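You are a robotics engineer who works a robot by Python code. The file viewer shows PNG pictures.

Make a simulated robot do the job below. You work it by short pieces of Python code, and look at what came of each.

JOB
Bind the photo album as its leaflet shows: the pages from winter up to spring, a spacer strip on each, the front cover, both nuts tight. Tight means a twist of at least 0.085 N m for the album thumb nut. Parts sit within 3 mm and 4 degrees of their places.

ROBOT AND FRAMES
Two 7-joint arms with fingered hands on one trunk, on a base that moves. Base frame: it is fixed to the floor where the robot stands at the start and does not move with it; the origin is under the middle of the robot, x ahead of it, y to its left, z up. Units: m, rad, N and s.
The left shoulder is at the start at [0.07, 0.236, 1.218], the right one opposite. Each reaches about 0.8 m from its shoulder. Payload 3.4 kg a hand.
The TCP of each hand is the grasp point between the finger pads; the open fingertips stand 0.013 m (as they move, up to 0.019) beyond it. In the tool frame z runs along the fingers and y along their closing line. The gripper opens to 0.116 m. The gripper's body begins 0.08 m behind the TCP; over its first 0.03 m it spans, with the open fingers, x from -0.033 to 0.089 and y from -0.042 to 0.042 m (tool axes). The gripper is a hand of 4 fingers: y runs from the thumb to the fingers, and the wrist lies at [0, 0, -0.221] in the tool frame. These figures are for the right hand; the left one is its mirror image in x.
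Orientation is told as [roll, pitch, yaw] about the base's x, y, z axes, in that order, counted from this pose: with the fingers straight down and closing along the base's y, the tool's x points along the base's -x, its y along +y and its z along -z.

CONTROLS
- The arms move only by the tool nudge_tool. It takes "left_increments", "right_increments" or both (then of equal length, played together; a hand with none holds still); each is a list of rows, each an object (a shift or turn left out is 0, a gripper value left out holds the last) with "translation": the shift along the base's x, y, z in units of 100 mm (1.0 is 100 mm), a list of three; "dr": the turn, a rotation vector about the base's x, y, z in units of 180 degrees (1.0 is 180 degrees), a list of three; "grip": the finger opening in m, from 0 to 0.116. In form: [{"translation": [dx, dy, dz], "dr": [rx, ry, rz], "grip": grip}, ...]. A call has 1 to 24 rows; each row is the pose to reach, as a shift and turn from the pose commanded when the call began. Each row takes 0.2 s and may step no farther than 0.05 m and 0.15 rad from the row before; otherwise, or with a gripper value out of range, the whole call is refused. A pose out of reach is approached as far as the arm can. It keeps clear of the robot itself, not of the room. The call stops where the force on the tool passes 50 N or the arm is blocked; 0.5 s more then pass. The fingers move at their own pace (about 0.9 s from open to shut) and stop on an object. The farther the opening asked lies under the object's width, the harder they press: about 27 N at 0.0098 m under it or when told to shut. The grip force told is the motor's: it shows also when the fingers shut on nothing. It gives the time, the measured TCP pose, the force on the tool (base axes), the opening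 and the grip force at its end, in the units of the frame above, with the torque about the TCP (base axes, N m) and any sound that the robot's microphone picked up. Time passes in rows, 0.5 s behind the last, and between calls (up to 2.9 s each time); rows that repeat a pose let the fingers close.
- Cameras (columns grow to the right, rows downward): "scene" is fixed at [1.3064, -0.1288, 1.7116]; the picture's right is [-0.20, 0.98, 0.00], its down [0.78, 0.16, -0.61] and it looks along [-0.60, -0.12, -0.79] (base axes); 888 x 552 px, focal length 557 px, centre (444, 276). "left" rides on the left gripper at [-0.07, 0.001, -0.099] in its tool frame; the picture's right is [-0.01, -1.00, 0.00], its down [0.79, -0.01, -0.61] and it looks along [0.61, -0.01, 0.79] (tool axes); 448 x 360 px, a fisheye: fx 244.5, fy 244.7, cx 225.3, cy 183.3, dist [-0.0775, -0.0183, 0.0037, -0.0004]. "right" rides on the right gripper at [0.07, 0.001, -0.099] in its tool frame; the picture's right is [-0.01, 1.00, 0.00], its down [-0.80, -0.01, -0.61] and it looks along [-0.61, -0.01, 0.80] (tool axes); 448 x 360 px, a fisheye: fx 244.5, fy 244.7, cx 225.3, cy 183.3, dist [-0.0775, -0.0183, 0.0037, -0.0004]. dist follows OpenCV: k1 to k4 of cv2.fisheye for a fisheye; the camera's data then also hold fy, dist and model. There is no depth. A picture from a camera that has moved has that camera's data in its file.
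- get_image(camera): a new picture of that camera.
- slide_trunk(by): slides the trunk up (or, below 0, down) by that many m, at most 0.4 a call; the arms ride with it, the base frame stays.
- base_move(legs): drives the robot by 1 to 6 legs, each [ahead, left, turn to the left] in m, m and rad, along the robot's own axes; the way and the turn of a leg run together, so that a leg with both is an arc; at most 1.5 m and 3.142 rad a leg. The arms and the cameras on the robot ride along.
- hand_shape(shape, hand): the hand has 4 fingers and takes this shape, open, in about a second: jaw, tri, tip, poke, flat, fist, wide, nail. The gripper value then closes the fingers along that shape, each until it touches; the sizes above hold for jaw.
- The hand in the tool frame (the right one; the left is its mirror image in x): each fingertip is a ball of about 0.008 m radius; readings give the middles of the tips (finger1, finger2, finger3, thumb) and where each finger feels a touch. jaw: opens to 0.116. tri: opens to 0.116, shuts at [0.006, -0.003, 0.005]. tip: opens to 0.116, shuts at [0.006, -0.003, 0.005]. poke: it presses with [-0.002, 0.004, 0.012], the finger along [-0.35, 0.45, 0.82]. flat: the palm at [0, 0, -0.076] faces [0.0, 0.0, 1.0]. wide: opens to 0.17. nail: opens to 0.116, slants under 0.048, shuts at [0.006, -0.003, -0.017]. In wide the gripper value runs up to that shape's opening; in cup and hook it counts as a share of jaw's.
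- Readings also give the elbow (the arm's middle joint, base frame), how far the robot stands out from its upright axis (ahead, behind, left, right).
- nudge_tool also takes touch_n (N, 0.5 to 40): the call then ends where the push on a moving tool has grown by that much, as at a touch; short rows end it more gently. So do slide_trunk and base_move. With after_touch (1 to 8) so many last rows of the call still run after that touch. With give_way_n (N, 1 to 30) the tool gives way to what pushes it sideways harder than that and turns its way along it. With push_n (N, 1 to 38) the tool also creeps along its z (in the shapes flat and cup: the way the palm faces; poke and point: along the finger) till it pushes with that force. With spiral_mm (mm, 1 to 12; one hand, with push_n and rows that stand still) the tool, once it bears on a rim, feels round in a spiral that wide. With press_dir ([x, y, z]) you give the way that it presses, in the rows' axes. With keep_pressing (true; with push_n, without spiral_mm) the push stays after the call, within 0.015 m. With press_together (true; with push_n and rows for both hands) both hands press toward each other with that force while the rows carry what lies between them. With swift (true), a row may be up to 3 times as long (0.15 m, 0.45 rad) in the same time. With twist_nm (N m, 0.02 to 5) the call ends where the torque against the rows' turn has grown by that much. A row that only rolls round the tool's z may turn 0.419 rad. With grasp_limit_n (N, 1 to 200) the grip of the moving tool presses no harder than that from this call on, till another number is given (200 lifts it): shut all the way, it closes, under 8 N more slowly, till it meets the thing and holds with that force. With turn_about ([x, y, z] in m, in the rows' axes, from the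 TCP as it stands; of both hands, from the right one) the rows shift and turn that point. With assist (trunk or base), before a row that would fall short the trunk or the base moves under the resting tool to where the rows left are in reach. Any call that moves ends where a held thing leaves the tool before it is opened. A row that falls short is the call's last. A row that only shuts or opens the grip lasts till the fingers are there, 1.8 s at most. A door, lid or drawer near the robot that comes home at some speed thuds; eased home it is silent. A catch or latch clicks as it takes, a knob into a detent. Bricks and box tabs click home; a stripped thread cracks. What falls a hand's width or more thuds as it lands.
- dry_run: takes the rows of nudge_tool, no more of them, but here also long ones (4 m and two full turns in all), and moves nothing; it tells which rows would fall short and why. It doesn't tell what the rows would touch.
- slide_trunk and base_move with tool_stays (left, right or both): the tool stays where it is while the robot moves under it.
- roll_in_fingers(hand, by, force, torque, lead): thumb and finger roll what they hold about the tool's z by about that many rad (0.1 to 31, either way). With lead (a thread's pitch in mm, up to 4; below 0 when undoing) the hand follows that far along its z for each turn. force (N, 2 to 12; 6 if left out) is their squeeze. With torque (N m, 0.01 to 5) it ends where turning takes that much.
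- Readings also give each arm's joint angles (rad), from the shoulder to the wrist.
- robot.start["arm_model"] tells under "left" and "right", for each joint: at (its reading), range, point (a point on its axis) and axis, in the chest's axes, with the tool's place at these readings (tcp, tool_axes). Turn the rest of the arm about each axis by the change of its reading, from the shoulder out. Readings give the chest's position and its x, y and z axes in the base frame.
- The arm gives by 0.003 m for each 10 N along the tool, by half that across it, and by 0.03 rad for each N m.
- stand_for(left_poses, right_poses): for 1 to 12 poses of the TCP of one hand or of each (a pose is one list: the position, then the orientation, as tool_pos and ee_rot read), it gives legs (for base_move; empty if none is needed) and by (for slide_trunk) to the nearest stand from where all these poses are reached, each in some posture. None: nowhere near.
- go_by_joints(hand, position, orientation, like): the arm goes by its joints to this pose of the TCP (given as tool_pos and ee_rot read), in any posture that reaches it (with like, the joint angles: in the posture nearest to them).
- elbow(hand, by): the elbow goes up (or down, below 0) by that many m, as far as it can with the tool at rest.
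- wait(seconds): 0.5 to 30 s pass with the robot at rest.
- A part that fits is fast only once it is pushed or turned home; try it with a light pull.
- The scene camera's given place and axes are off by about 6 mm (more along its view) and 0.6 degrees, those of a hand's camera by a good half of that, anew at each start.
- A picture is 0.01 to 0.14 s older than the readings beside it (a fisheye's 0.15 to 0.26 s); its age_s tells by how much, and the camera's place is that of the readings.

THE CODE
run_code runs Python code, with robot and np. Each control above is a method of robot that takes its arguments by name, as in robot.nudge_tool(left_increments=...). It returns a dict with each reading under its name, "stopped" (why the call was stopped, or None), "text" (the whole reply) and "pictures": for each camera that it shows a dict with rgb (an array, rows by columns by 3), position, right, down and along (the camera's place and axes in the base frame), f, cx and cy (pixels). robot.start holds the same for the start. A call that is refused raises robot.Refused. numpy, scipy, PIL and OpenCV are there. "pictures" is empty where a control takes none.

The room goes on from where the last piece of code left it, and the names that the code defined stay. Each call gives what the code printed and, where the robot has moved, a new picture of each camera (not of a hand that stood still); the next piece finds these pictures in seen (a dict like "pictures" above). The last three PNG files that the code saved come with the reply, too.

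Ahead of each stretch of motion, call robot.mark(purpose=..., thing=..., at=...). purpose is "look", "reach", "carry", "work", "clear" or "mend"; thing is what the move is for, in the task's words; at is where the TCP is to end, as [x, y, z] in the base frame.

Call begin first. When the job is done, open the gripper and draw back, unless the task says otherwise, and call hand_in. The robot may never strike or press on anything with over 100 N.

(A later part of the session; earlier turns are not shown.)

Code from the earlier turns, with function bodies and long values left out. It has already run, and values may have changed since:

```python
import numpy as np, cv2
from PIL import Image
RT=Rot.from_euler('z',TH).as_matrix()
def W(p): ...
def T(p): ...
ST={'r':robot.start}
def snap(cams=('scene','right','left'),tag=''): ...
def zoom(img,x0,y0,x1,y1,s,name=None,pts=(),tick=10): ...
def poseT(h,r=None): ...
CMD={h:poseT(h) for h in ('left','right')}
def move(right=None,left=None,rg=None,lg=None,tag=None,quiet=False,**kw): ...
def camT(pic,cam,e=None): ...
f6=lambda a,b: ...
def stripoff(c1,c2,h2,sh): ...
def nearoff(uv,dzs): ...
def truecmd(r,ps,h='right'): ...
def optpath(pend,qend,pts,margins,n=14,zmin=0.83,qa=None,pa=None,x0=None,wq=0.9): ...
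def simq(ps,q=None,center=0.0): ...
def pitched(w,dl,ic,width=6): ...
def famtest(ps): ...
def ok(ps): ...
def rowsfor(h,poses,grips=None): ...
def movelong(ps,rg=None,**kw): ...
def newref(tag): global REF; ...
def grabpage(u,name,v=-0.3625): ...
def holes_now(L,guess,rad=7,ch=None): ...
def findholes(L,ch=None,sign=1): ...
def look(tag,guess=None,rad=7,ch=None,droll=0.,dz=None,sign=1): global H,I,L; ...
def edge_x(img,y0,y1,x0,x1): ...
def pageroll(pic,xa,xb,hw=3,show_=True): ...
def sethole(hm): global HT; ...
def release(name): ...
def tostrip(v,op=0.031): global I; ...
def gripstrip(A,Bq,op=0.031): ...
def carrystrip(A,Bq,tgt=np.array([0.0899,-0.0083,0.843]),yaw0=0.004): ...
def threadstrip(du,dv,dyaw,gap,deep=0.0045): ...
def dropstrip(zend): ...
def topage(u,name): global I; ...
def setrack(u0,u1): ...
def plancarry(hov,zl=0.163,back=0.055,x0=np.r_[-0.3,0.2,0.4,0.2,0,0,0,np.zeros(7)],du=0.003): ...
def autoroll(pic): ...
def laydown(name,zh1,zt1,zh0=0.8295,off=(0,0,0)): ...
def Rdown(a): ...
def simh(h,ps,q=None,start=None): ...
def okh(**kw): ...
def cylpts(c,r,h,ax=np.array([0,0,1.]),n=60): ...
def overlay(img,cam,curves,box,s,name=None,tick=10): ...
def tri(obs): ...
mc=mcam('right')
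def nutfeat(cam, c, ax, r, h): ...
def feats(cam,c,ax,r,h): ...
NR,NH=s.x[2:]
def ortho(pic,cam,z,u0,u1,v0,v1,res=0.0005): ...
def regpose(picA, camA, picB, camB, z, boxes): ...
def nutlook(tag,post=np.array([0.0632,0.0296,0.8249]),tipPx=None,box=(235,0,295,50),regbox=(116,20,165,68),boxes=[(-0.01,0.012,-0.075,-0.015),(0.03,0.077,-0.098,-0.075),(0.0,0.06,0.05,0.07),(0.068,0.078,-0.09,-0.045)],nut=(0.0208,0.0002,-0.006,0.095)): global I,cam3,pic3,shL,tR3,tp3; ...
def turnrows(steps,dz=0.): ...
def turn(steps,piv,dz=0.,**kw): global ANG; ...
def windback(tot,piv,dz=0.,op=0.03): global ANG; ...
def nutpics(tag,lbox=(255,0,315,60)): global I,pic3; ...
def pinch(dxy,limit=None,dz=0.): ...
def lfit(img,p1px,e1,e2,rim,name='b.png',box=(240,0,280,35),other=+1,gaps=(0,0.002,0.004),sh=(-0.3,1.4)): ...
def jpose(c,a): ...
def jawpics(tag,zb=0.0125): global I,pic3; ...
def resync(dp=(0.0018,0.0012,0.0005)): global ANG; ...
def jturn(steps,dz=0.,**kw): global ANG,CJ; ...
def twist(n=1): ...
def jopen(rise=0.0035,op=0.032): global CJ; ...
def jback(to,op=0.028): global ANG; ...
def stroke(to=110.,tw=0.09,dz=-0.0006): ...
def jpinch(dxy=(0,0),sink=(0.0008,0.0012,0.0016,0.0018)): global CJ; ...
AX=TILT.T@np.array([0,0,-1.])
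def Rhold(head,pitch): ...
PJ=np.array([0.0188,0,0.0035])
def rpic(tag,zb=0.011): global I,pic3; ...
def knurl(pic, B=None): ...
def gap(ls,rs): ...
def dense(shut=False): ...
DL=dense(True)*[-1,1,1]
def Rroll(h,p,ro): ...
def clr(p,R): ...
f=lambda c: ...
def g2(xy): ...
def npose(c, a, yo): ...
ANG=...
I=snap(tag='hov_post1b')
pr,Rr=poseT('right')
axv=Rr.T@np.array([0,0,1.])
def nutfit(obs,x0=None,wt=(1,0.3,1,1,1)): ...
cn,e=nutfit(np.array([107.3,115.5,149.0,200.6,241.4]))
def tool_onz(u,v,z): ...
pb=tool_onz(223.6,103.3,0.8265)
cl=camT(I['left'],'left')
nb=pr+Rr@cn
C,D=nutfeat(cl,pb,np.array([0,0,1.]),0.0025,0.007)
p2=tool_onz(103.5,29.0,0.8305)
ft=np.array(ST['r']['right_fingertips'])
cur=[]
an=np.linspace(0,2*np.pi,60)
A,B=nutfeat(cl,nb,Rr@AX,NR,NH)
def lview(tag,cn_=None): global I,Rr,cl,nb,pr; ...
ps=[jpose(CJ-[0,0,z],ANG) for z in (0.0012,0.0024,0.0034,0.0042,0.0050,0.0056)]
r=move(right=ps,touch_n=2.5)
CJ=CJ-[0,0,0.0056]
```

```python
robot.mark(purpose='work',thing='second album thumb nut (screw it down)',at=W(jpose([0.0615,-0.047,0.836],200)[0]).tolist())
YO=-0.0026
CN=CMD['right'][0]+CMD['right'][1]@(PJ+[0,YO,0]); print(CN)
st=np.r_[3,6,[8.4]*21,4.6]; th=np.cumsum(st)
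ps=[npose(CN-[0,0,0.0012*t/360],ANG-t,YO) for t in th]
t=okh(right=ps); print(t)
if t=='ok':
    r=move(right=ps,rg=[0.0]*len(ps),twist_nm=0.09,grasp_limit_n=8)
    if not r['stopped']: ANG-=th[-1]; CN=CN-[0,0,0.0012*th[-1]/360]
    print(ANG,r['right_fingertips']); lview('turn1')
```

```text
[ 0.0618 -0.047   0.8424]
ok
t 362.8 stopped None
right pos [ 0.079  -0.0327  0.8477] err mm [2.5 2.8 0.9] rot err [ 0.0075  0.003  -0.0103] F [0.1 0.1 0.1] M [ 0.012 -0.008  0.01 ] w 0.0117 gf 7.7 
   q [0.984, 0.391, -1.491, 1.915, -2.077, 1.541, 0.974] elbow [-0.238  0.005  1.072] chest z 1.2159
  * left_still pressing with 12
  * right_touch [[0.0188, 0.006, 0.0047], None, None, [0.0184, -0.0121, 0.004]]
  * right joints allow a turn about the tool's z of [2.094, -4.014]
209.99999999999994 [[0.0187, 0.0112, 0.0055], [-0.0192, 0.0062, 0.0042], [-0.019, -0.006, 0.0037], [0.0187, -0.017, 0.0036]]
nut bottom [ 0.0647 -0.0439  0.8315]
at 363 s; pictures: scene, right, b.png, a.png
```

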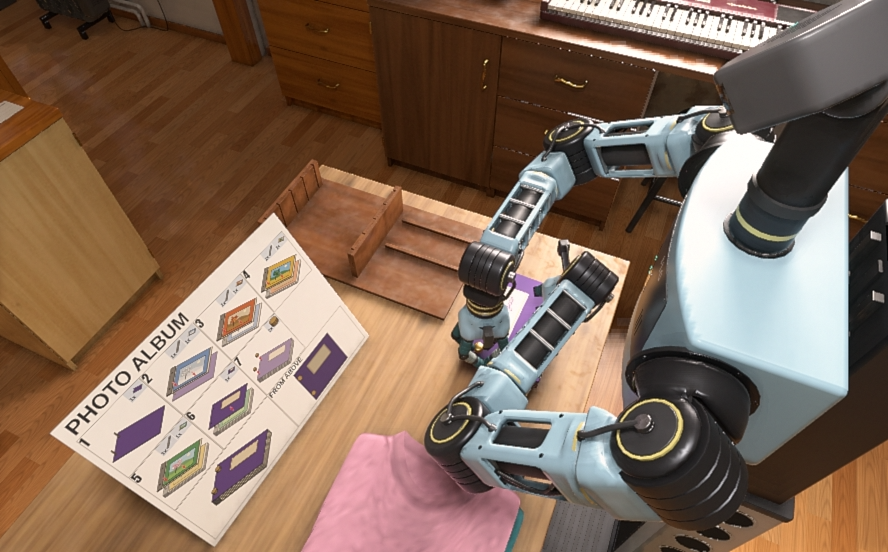

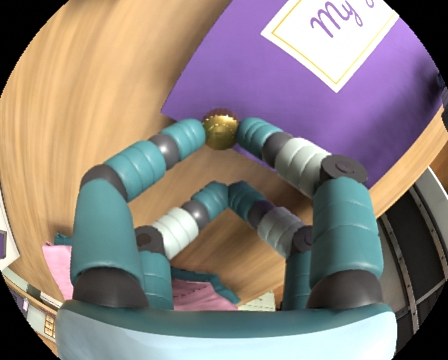

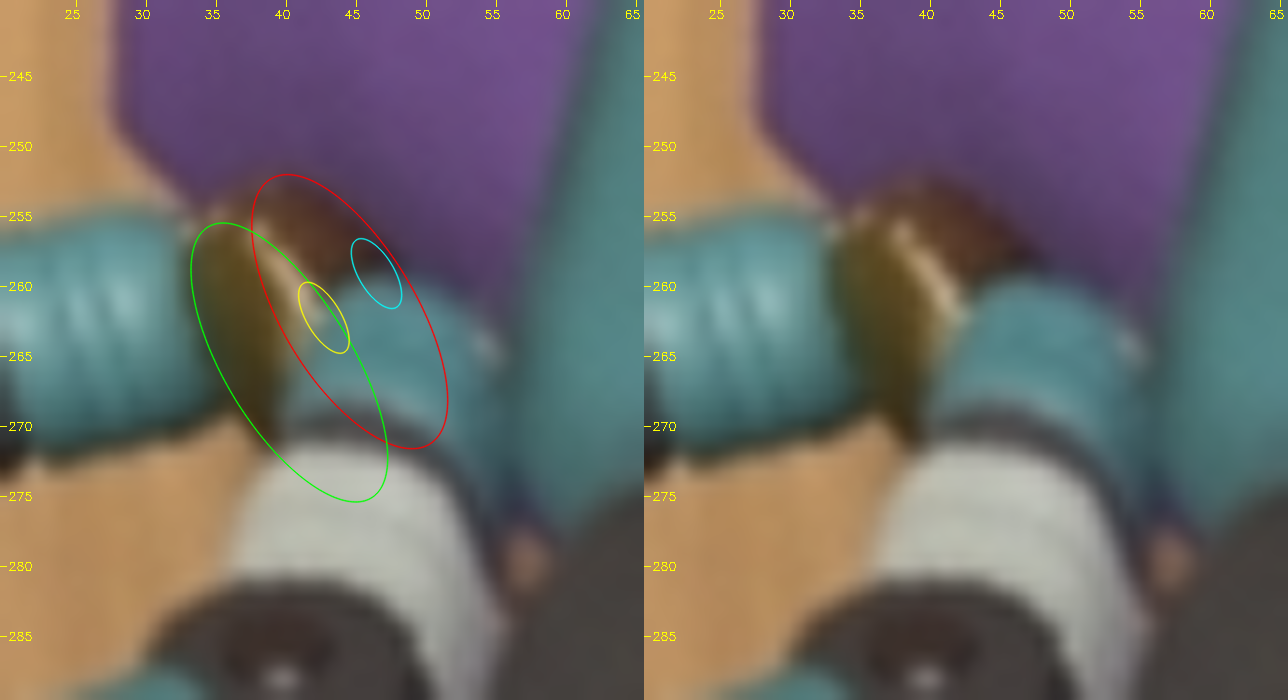

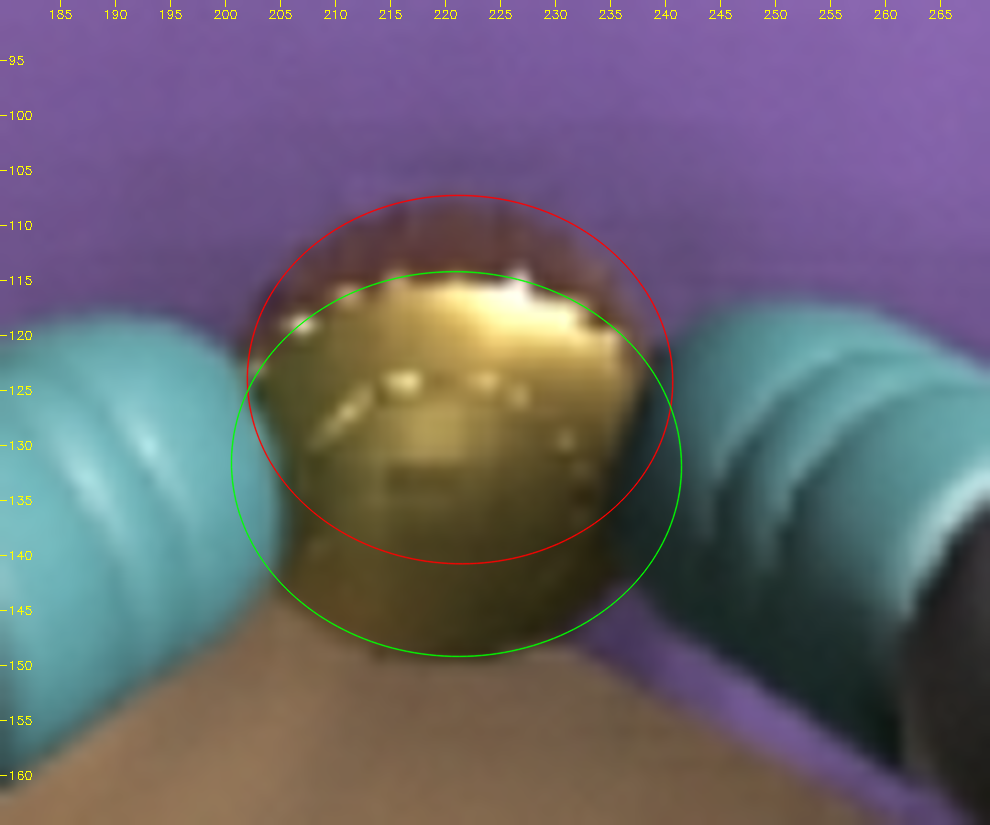

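```python
st=np.r_[4,[8.3]*11,4.7]; th=np.cumsum(st)
ps=[npose(CN-[0,0,0.0018*t/360],ANG-t,YO) for t in th]
t=okh(right=ps); print(t)
if t=='ok':
    r=move(right=ps,twist_nm=0.09)
    if not r['stopped']: ANG-=th[-1]; CN=CN-[0,0,0.0018*th[-1]/360]
    print(ANG,r['right_fingertips']); lview('turn1b')
```

```text
ok
t 365.9 stopped None
right pos [ 0.0736 -0.0616  0.8464] err mm [3.  1.8 0.1] rot err [ 0.0022 -0.0066 -0.013 ] F [ 2.8 -0.8  0.1] M [-0.04 -0.05 -0.03] w 0.0116 gf 8.4 
   q [0.731, 0.339, -1.251, 1.909, -2.396, 1.731, 2.578] elbow [-0.225  0.045  1.023] chest z 1.2162
  * left_still pressing with 12
  * right_touch [[0.0184, 0.0058, 0.005], None, None, [0.0197, -0.0118, 0.0056]]
  * right joints allow a turn about the tool's z of [0.349, -5.934]
109.99999999999996 [[0.0187, 0.0112, 0.0055], [-0.0192, 0.0062, 0.0042], [-0.019, -0.006, 0.0037], [0.0177, -0.018, 0.0039]]
nut bottom [ 0.065  -0.0456  0.8302]
at 366 s; pictures: scene, right, b.png, a.png
```

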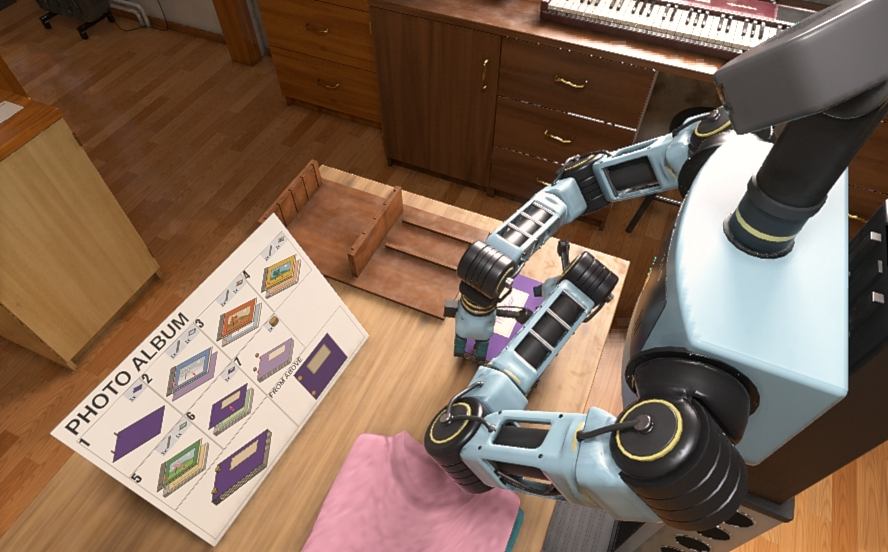

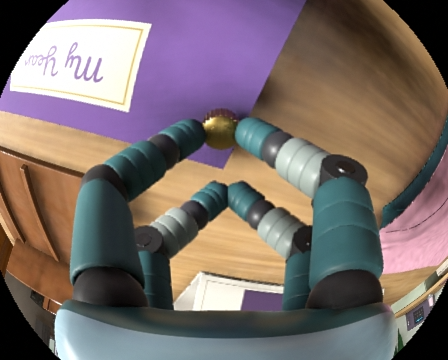

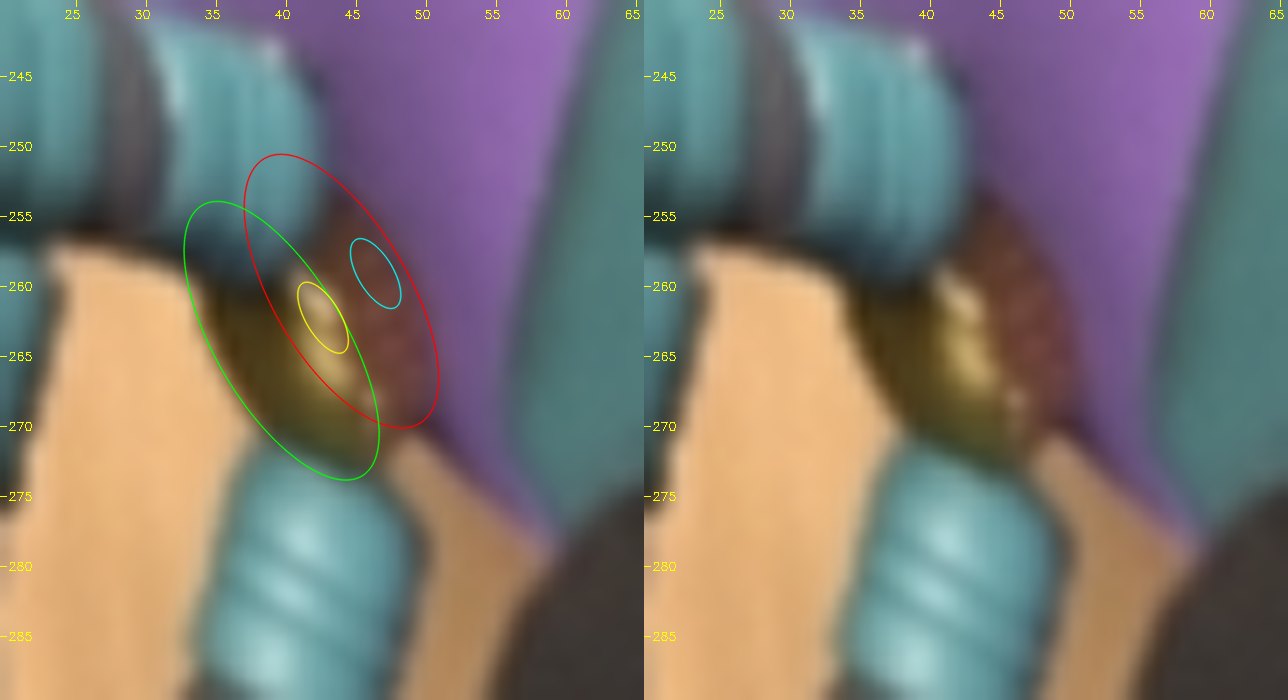

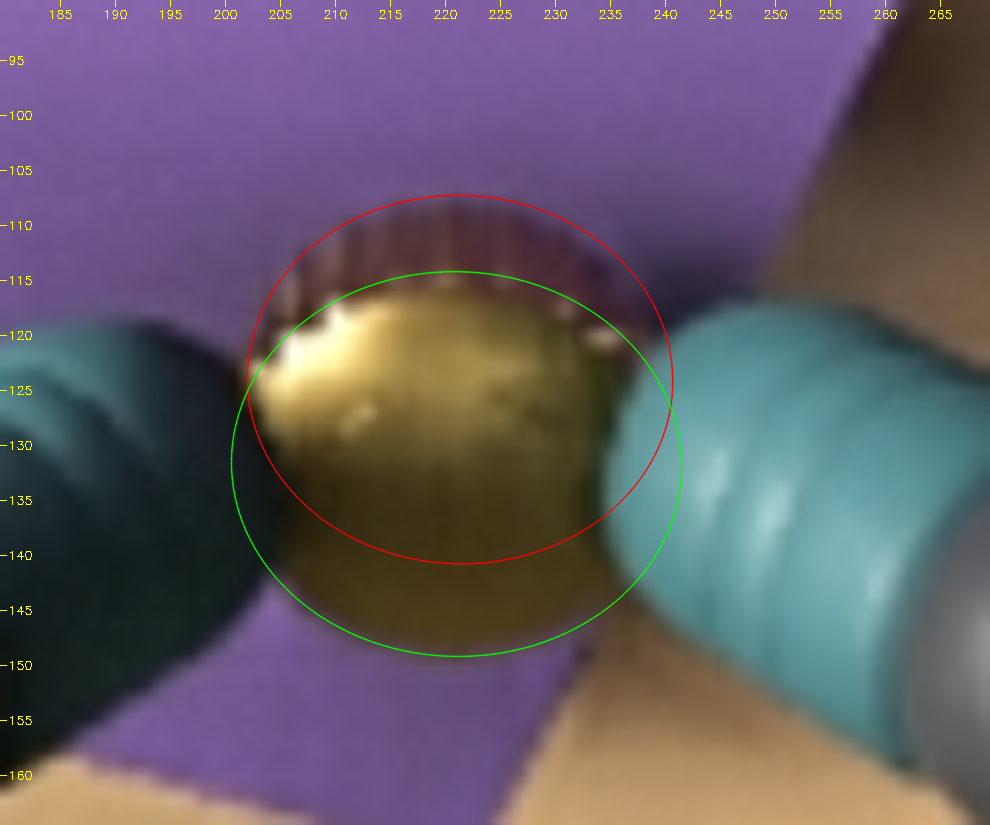

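```python
r=ST['r']; print('left F',np.array(r['left_ft_force'])@RT,np.array(r['left_wrist_torque'])@RT, poseT('left')[0])
def segd(p,a,b):
    t=np.clip((p-a)@(b-a)/((b-a)@(b-a)),0,1); return np.linalg.norm(p-(a+t[:,None]*(b-a)),axis=1)
def armgap(r=None):
    r=r or ST['r']; pr,Rr=poseT('right',r); pl,Rl=poseT('left',r); L=pl+DL@Rl.T
    d=segd(L,T(r['right_elbow']),pr+Rr@[0,0,-0.221]); return d.min().round(3),L[d.argmin()].round(3)
print(armgap(), cl['position'])
S=snap(('scene',))['scene']; zoom(S['rgb'],440,150,640,380,4,'a.png',tick=20);
```

```text
left F [-1.3877 -0.2102 12.    ] [ 0.1057 -0.1505 -0.01  ] [-0.0757  0.052   0.849 ]
(np.float64(0.05), array([-0.093,  0.027,  0.996])) [-0.0956  0.0463  0.9627]
at 366 s; pictures: a.png
```

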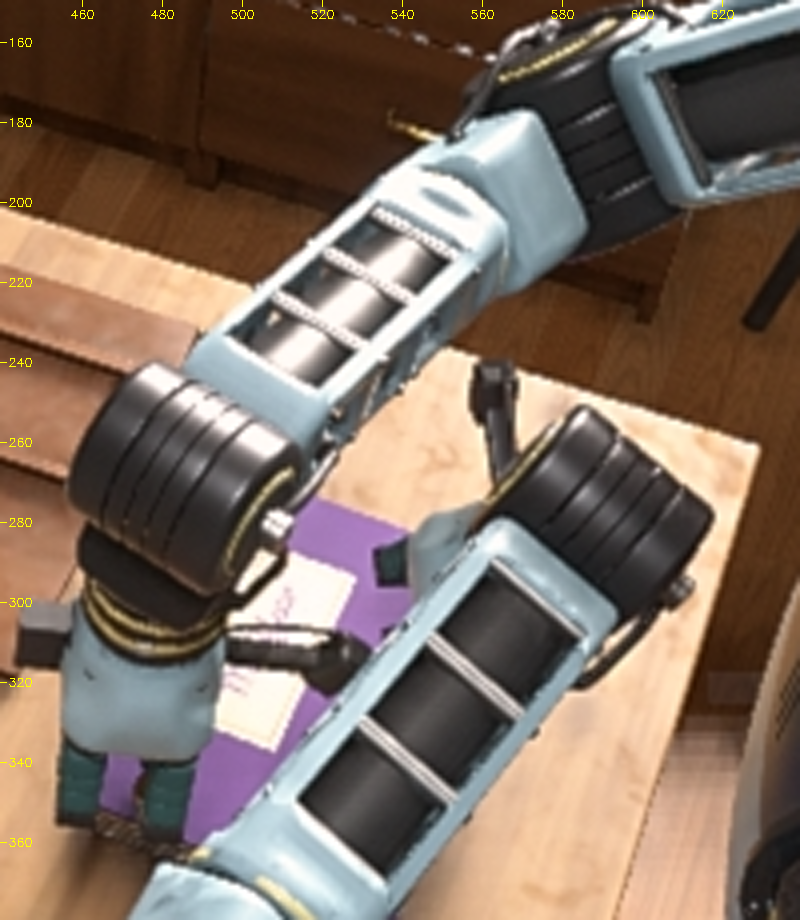

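```python
def rewind(to,z,op=0.032,nopen=3,yo=0.):
    global ANG,CJ
    tot=to-ANG; n=int(np.ceil((tot-44)/24.)); th=np.cumsum(np.r_[8,16,[(tot-44)/n]*n,14,6]); z0=CJ[2]
    ps=[npose(CJ,ANG,yo*k) for k in np.linspace(1,0.3,nopen)]+[jpose(np.r_[CJ[:2],z0+(z-z0)*min(1,t/120)],ANG+t) for t in th]
    t=okh(right=ps)
    if t!='ok': print(t); return None
    r=move(right=ps,rg=[op]*(len(ps)-4)+[0.028]*4,swift=True); ANG=to; CJ=np.r_[CJ[:2],z]; print(r['right_fingertips']); return r
CJ=CN.copy()
r=rewind(410.,0.8395,yo=YO)
lview('rew1',PJ-AX*0.0095); print(armgap())
```

```text
t 370.7 stopped None
right pos [ 0.0526 -0.0586  0.8444] err mm [ 2.6  2.5 -0.2] rot err [-0.0061 -0.004  -0.0078] F [0.1 0.2 0.7] M [-0.012  0.008 -0.03 ] w 0.0279 gf 0.1 
   q [1.405, 0.342, -1.897, 1.913, -1.927, 1.326, -2.347] elbow [-0.225 -0.034  1.163] chest z 1.2162
  * left_still pressing with 12
  * right joints allow a turn about the tool's z of [5.061, -0.698]
[[0.018, 0.0216, 0.0047], [-0.0189, 0.0206, 0.0048], [-0.0185, -0.022, 0.0045], [0.0168, -0.0217, 0.0054]]
nut bottom [ 0.0646 -0.0446  0.8298]
(np.float64(0.098), array([0.002, 0.053, 1.061]))
at 371 s; pictures: scene, right, b.png, a.png
```

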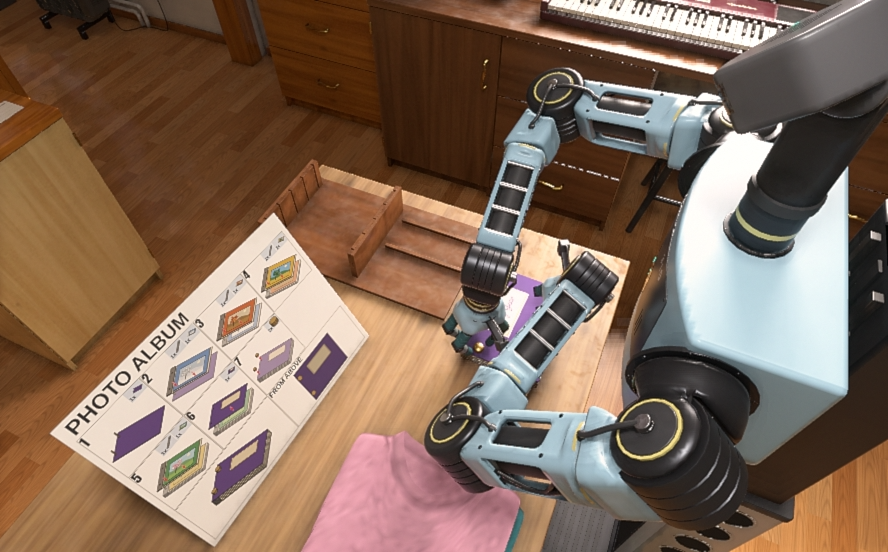

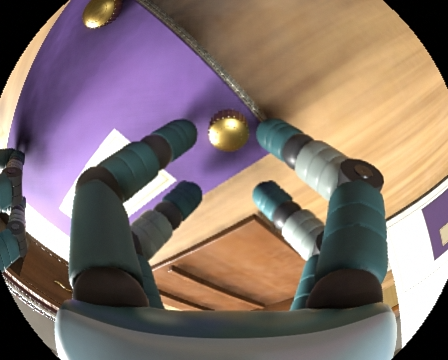

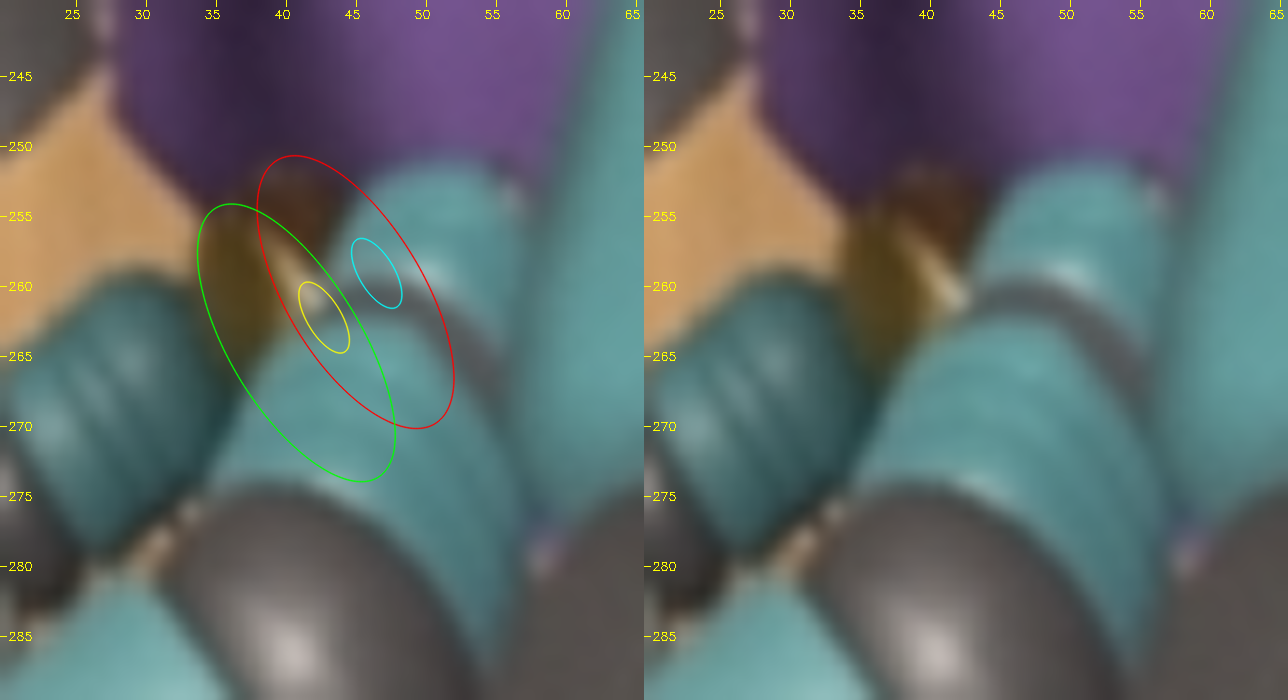

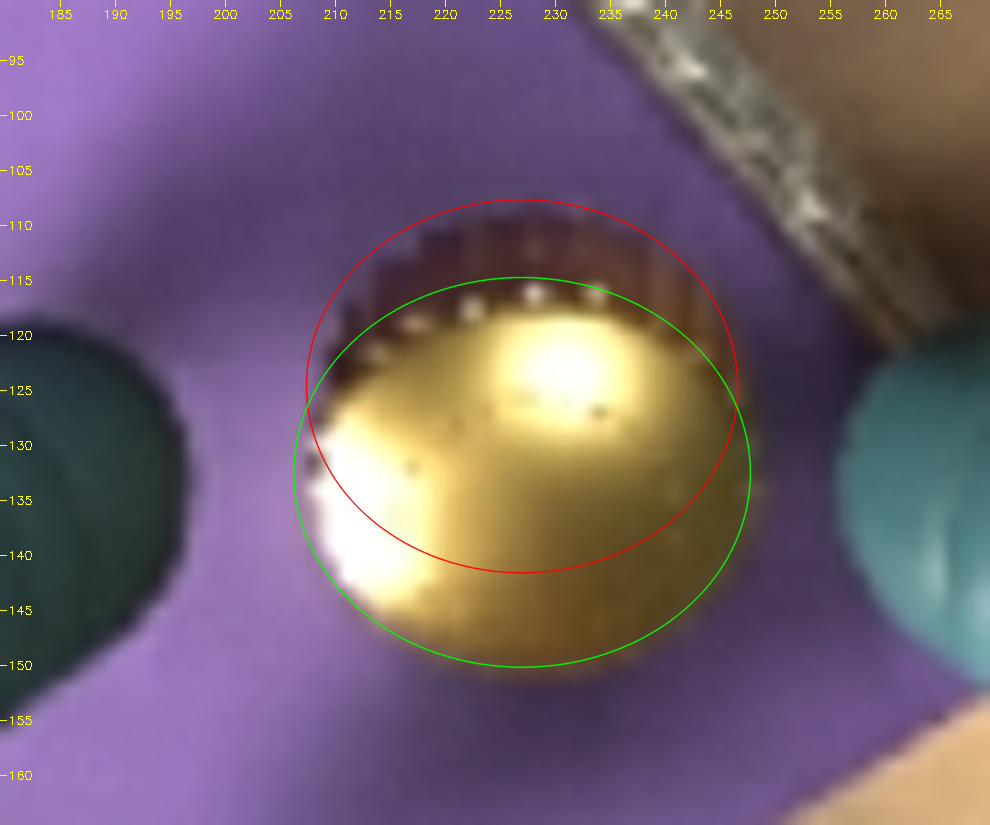

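```python
def rundown(to,dz,lim=12,tw=0.10):
    global ANG,CJ
    tot=ANG-to; n=20; th=np.cumsum(np.r_[6,[(tot-13)/n]*n,7])
    ps=[jpose(CJ,ANG)]*2+[jpose(CJ+[0,0,dz*t/tot],ANG-t) for t in th]
    t=okh(right=ps)
    if t!='ok': print(t); return None
    r=move(right=ps,rg=[0.0]*len(ps),swift=True,twist_nm=tw,grasp_limit_n=lim)
    if not r['stopped']: ANG=to; CJ=CJ+[0,0,dz]
    print(ANG,r['right_fingertips']); return r
r=rundown(125.,-0.0008)
lview('turn2',PJ-AX*0.0095); print(armgap())
```

```text
t 376.6 stopped None
right pos [ 0.0745 -0.0606  0.8439] err mm [2.1 1.5 0.1] rot err [ 0.002  -0.0083 -0.0107] F [ 0.6 -0.7  0.7] M [-0.039 -0.009  0.05 ] w 0.0098 gf 12.0 
   q [0.77, 0.36, -1.293, 1.908, -2.349, 1.677, 2.339] elbow [-0.229  0.037  1.03 ] chest z 1.2165
  * left_still pressing with 12
  * right_touch [[0.018, 0.009, 0.0035], None, None, [0.0191, -0.0089, 0.003]]
  * right joints allow a turn about the tool's z of [0.698, -5.585]
125.0 [[0.0192, 0.0142, 0.0044], [-0.0194, 0.0036, 0.004], [-0.0185, -0.0073, 0.0042], [0.0175, -0.0141, 0.0041]]
nut bottom [ 0.0643 -0.0453  0.8293]
(np.float64(0.056), array([-0.093,  0.027,  0.996]))
at 377 s; pictures: scene, right, b.png, a.png
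```

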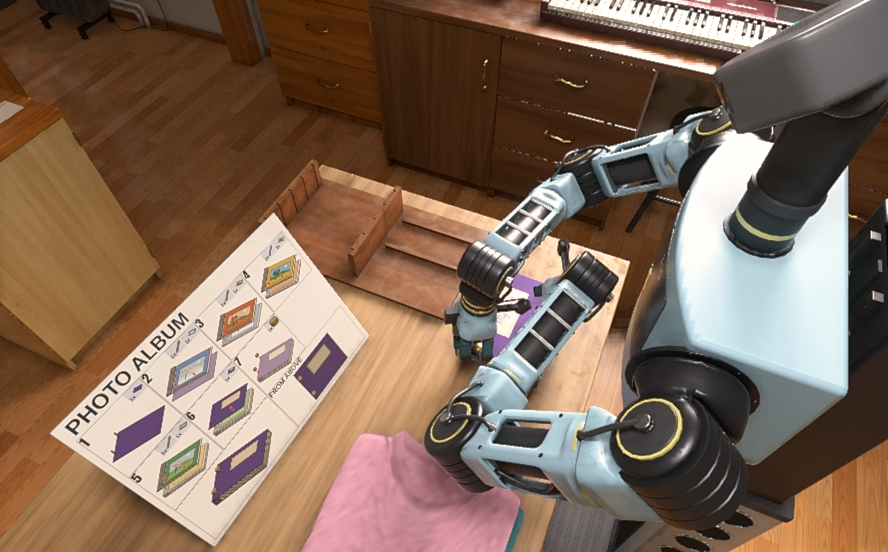

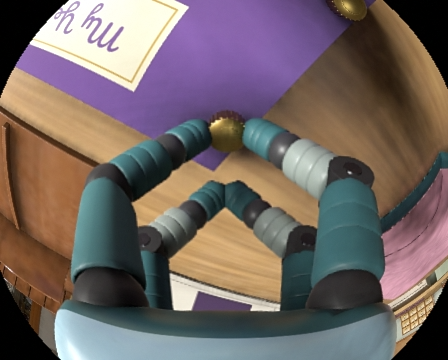

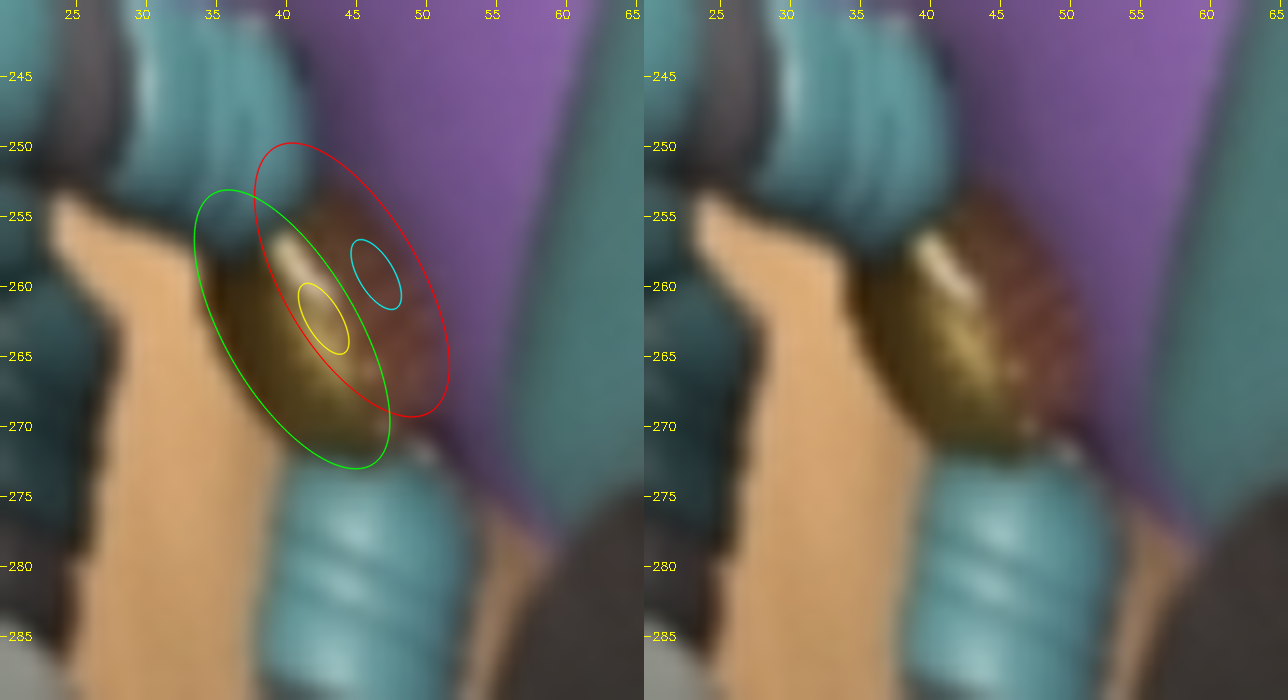

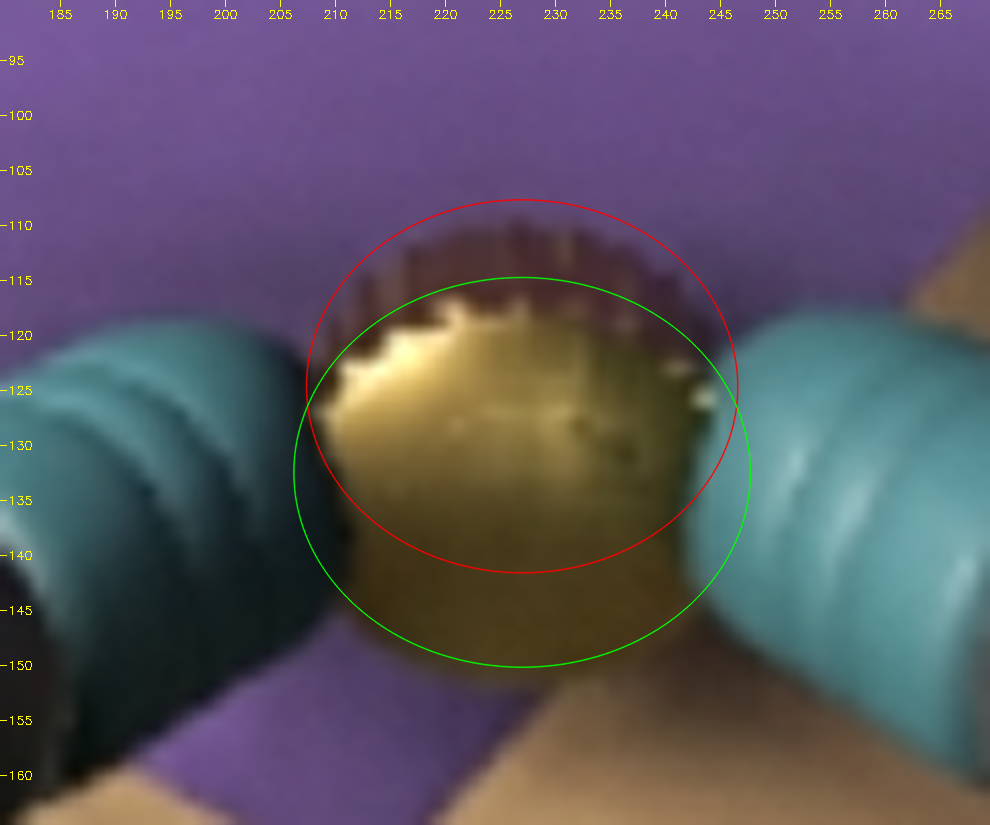

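```python
r=rewind(410.,0.8392); rpic('rew2',0.0095); Image.open('a.png').save('c.png')
ok=r is not None and not r['stopped'] and r['right_width']>0.025
if ok:
    r=rundown(125.,-0.0007); lview('turn3',PJ-AX*0.0095); print(armgap())
```

```text
t 381.6 stopped None
right pos [ 0.0527 -0.0587  0.8433] err mm [ 2.7  2.4 -1. ] rot err [-0.0036 -0.0087 -0.0037] F [ 0.4 -0.2 -0.3] M [ 0.01   0.002 -0.02 ] w 0.0272 gf 0.1 
   q [1.405, 0.344, -1.901, 1.913, -1.929, 1.319, -2.351] elbow [-0.225 -0.037  1.167] chest z 1.2165
  * left_still pressing with 12
  * right joints allow a turn about the tool's z of [5.061, -0.698]
[[0.0187, 0.0217, 0.0047], [-0.0198, 0.0211, 0.0052], [-0.0187, -0.0222, 0.0053], [0.0176, -0.0224, 0.0049]]
t 387.4 stopped None
right pos [ 0.075  -0.0596  0.8441] err mm [2.6 2.5 0.5] rot err [ 0.0026 -0.0127 -0.0084] F [ 1.1 -1.7  0.4] M [-0.025 -0.026 -0.01 ] w 0.01 gf 11.7 
   q [0.773, 0.363, -1.297, 1.911, -2.346, 1.67, 2.337] elbow [-0.234  0.035  1.033] chest z 1.2164
  * left_still pressing with 12
  * right_touch [[0.0179, 0.009, 0.0046], None, None, [0.0189, -0.0084, 0.0038]]
  * right joints allow a turn about the tool's z of [0.698, -5.585]
125.0 [[0.019, 0.0135, 0.003], [-0.0187, 0.0061, 0.0029], [-0.0192, -0.0041, 0.0042], [0.0178, -0.0139, 0.0045]]
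nut bottom [ 0.0648 -0.0443  0.8294]
(np.float64(0.058), array([-0.093,  0.027,  0.996]))
at 387 s; pictures: scene, c.png, b.png, a.png
```

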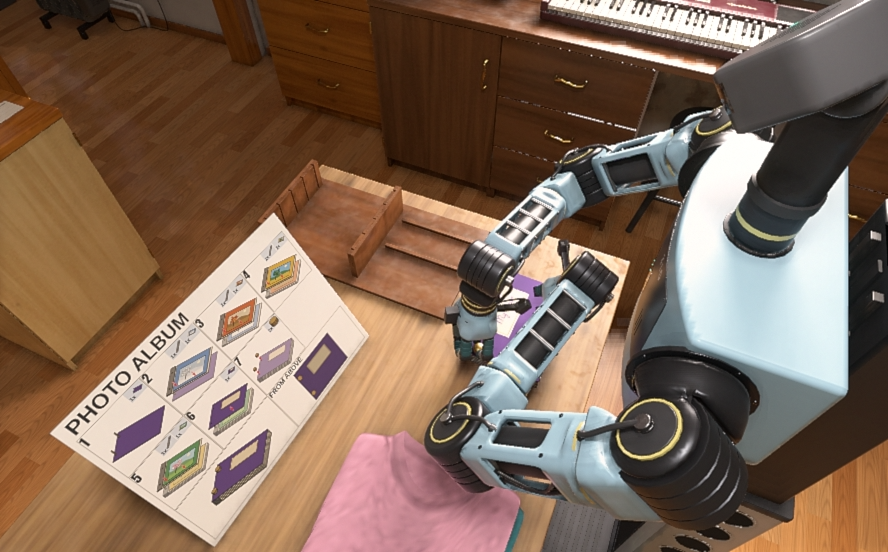

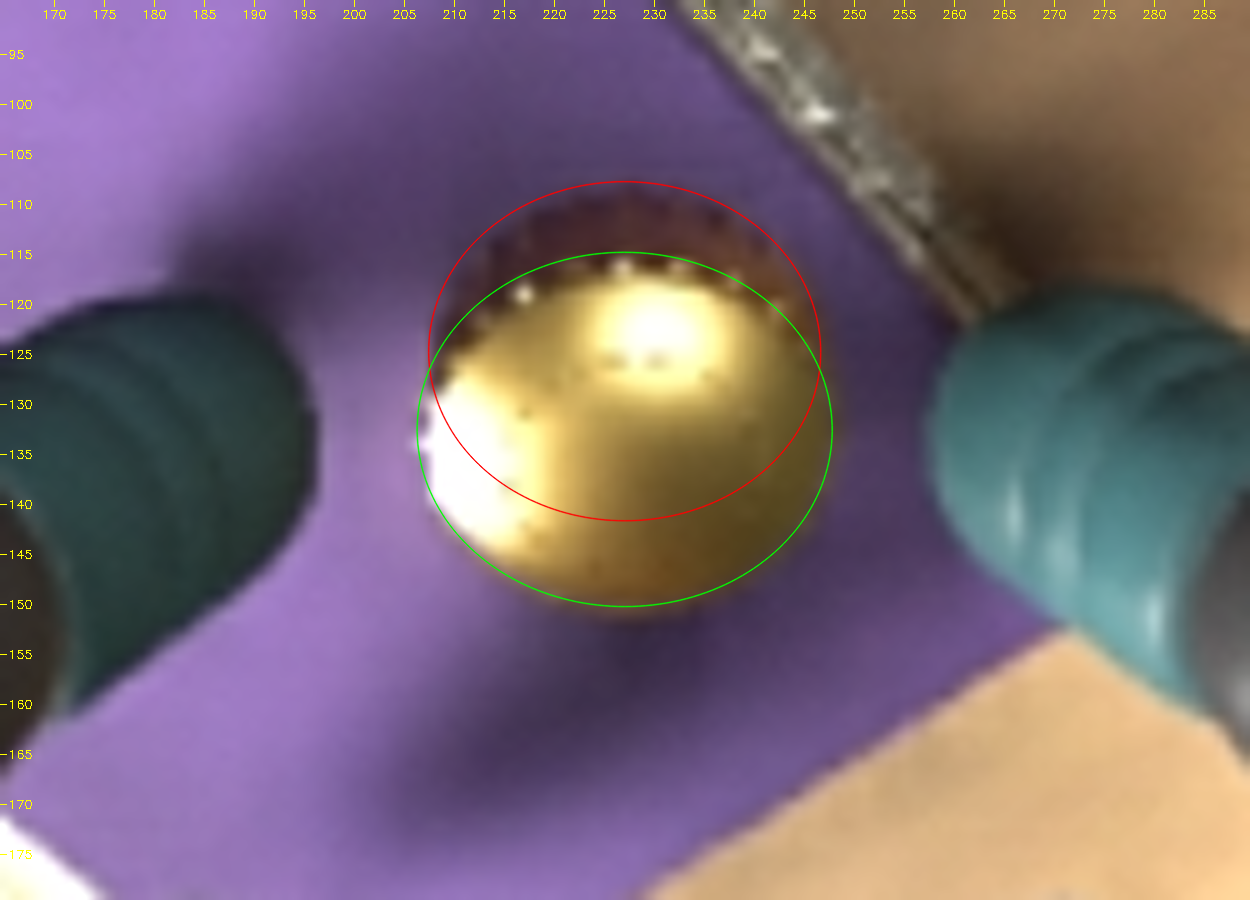

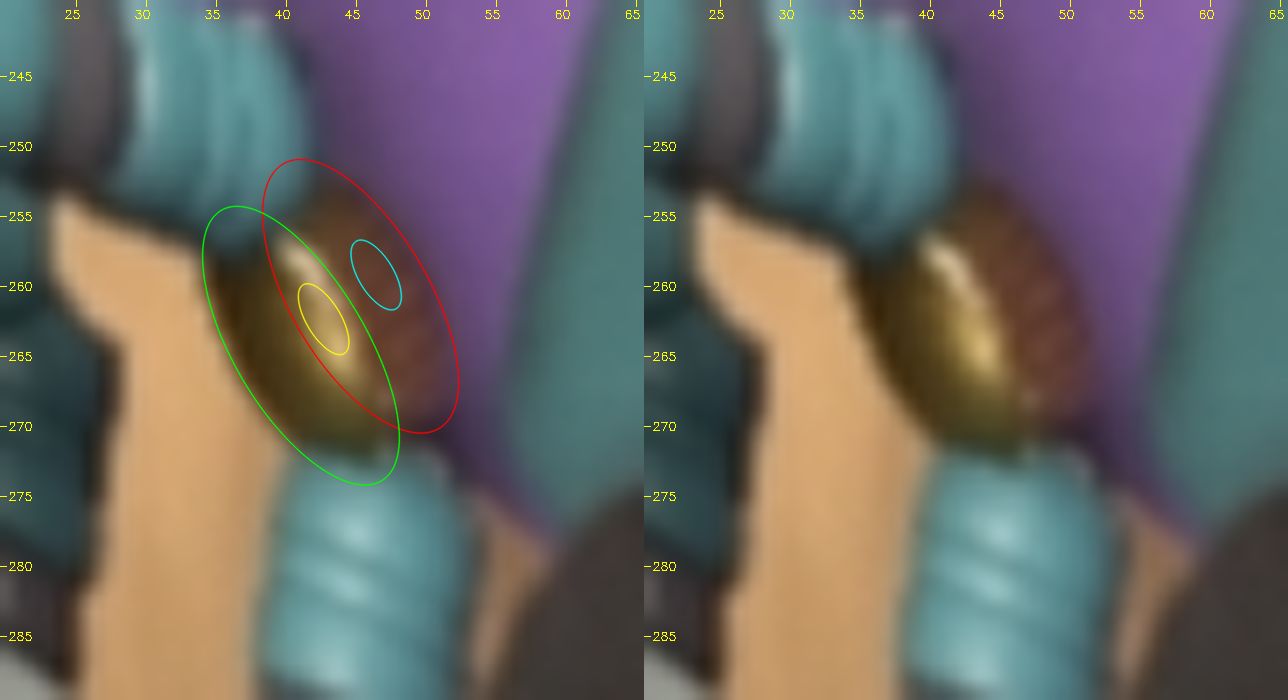

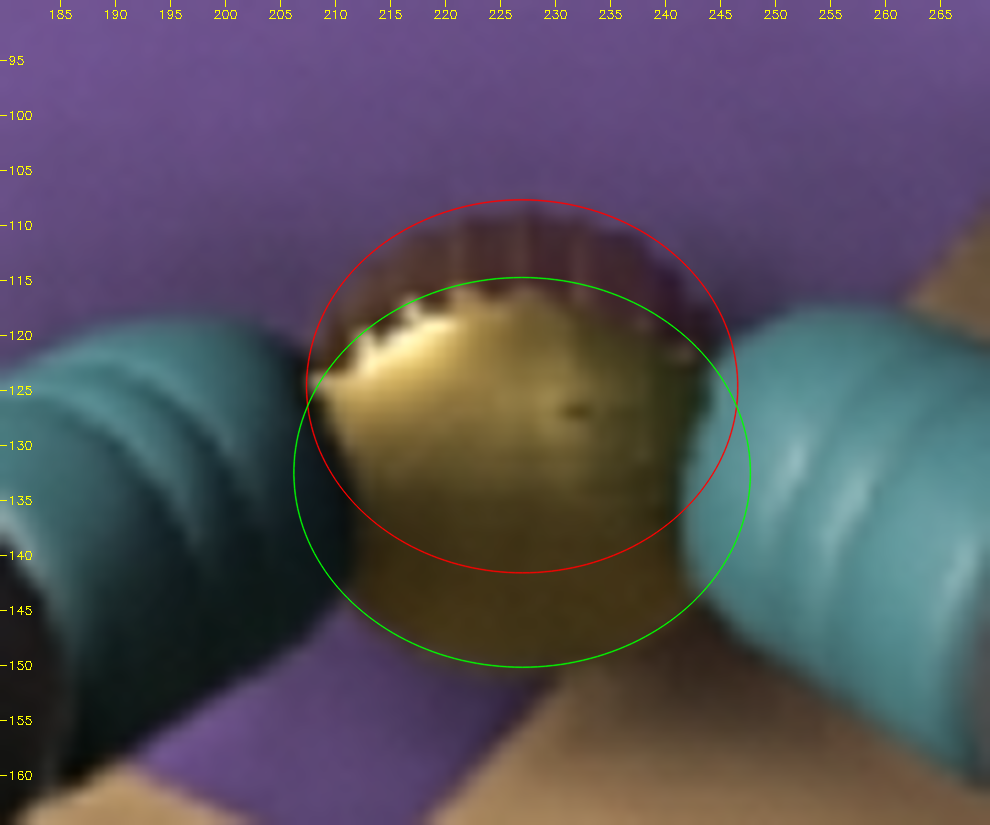

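```python
r=rewind(410.,0.8392); rpic('rew3',0.0095); Image.open('a.png').save('c.png')
ok=r is not None and not r['stopped'] and r['right_width']>0.025
if ok:
    r=rundown(125.,-0.0012); lview('turn4',PJ-AX*0.0095); print(armgap())
```

```text
t 392.1 stopped None
right pos [ 0.0519 -0.0576  0.8457] err mm [2.  3.5 1.4] rot err [-0.0037 -0.0073 -0.0078] F [ 0.1 -0.2 -0.7] M [0.005 0.022 0.01 ] w 0.0282 gf 0.1 
   q [1.407, 0.344, -1.901, 1.915, -1.925, 1.319, -2.347] elbow [-0.227 -0.035  1.164] chest z 1.2164
  * left_still pressing with 12
  * right joints allow a turn about the tool's z of [5.236, -0.698]
[[0.018, 0.0222, 0.0053], [-0.0182, 0.0214, 0.005], [-0.0195, -0.0223, 0.0048], [0.0189, -0.0225, 0.0047]]
t 397.8 stopped None
right pos [ 0.0742 -0.0596  0.8447] err mm [1.8 2.4 1.6] rot err [ 0.007  -0.0085 -0.0045] F [ 1.1 -0.3  0.5] M [ 0.009 -0.039 -0.03 ] w 0.0084 gf 12.0 
   q [0.792, 0.365, -1.314, 1.904, -2.325, 1.66, 2.342] elbow [-0.233  0.033  1.036] chest z 1.2164
  * left_still pressing with 12
  * right_touch [[0.0179, 0.0089, 0.0041], None, None, [0.0172, -0.0089, 0.0042]]
  * right joints allow a turn about the tool's z of [0.698, -5.585]
125.0 [[0.0187, 0.0148, 0.004], [-0.0192, 0.0048, 0.0043], [-0.0199, -0.0064, 0.0031], [0.0182, -0.0139, 0.0045]]
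nut bottom [ 0.0638 -0.0444  0.8302]
(np.float64(0.061), array([-0.093,  0.027,  0.996]))
at 398 s; pictures: scene, c.png, b.png, a.png
```

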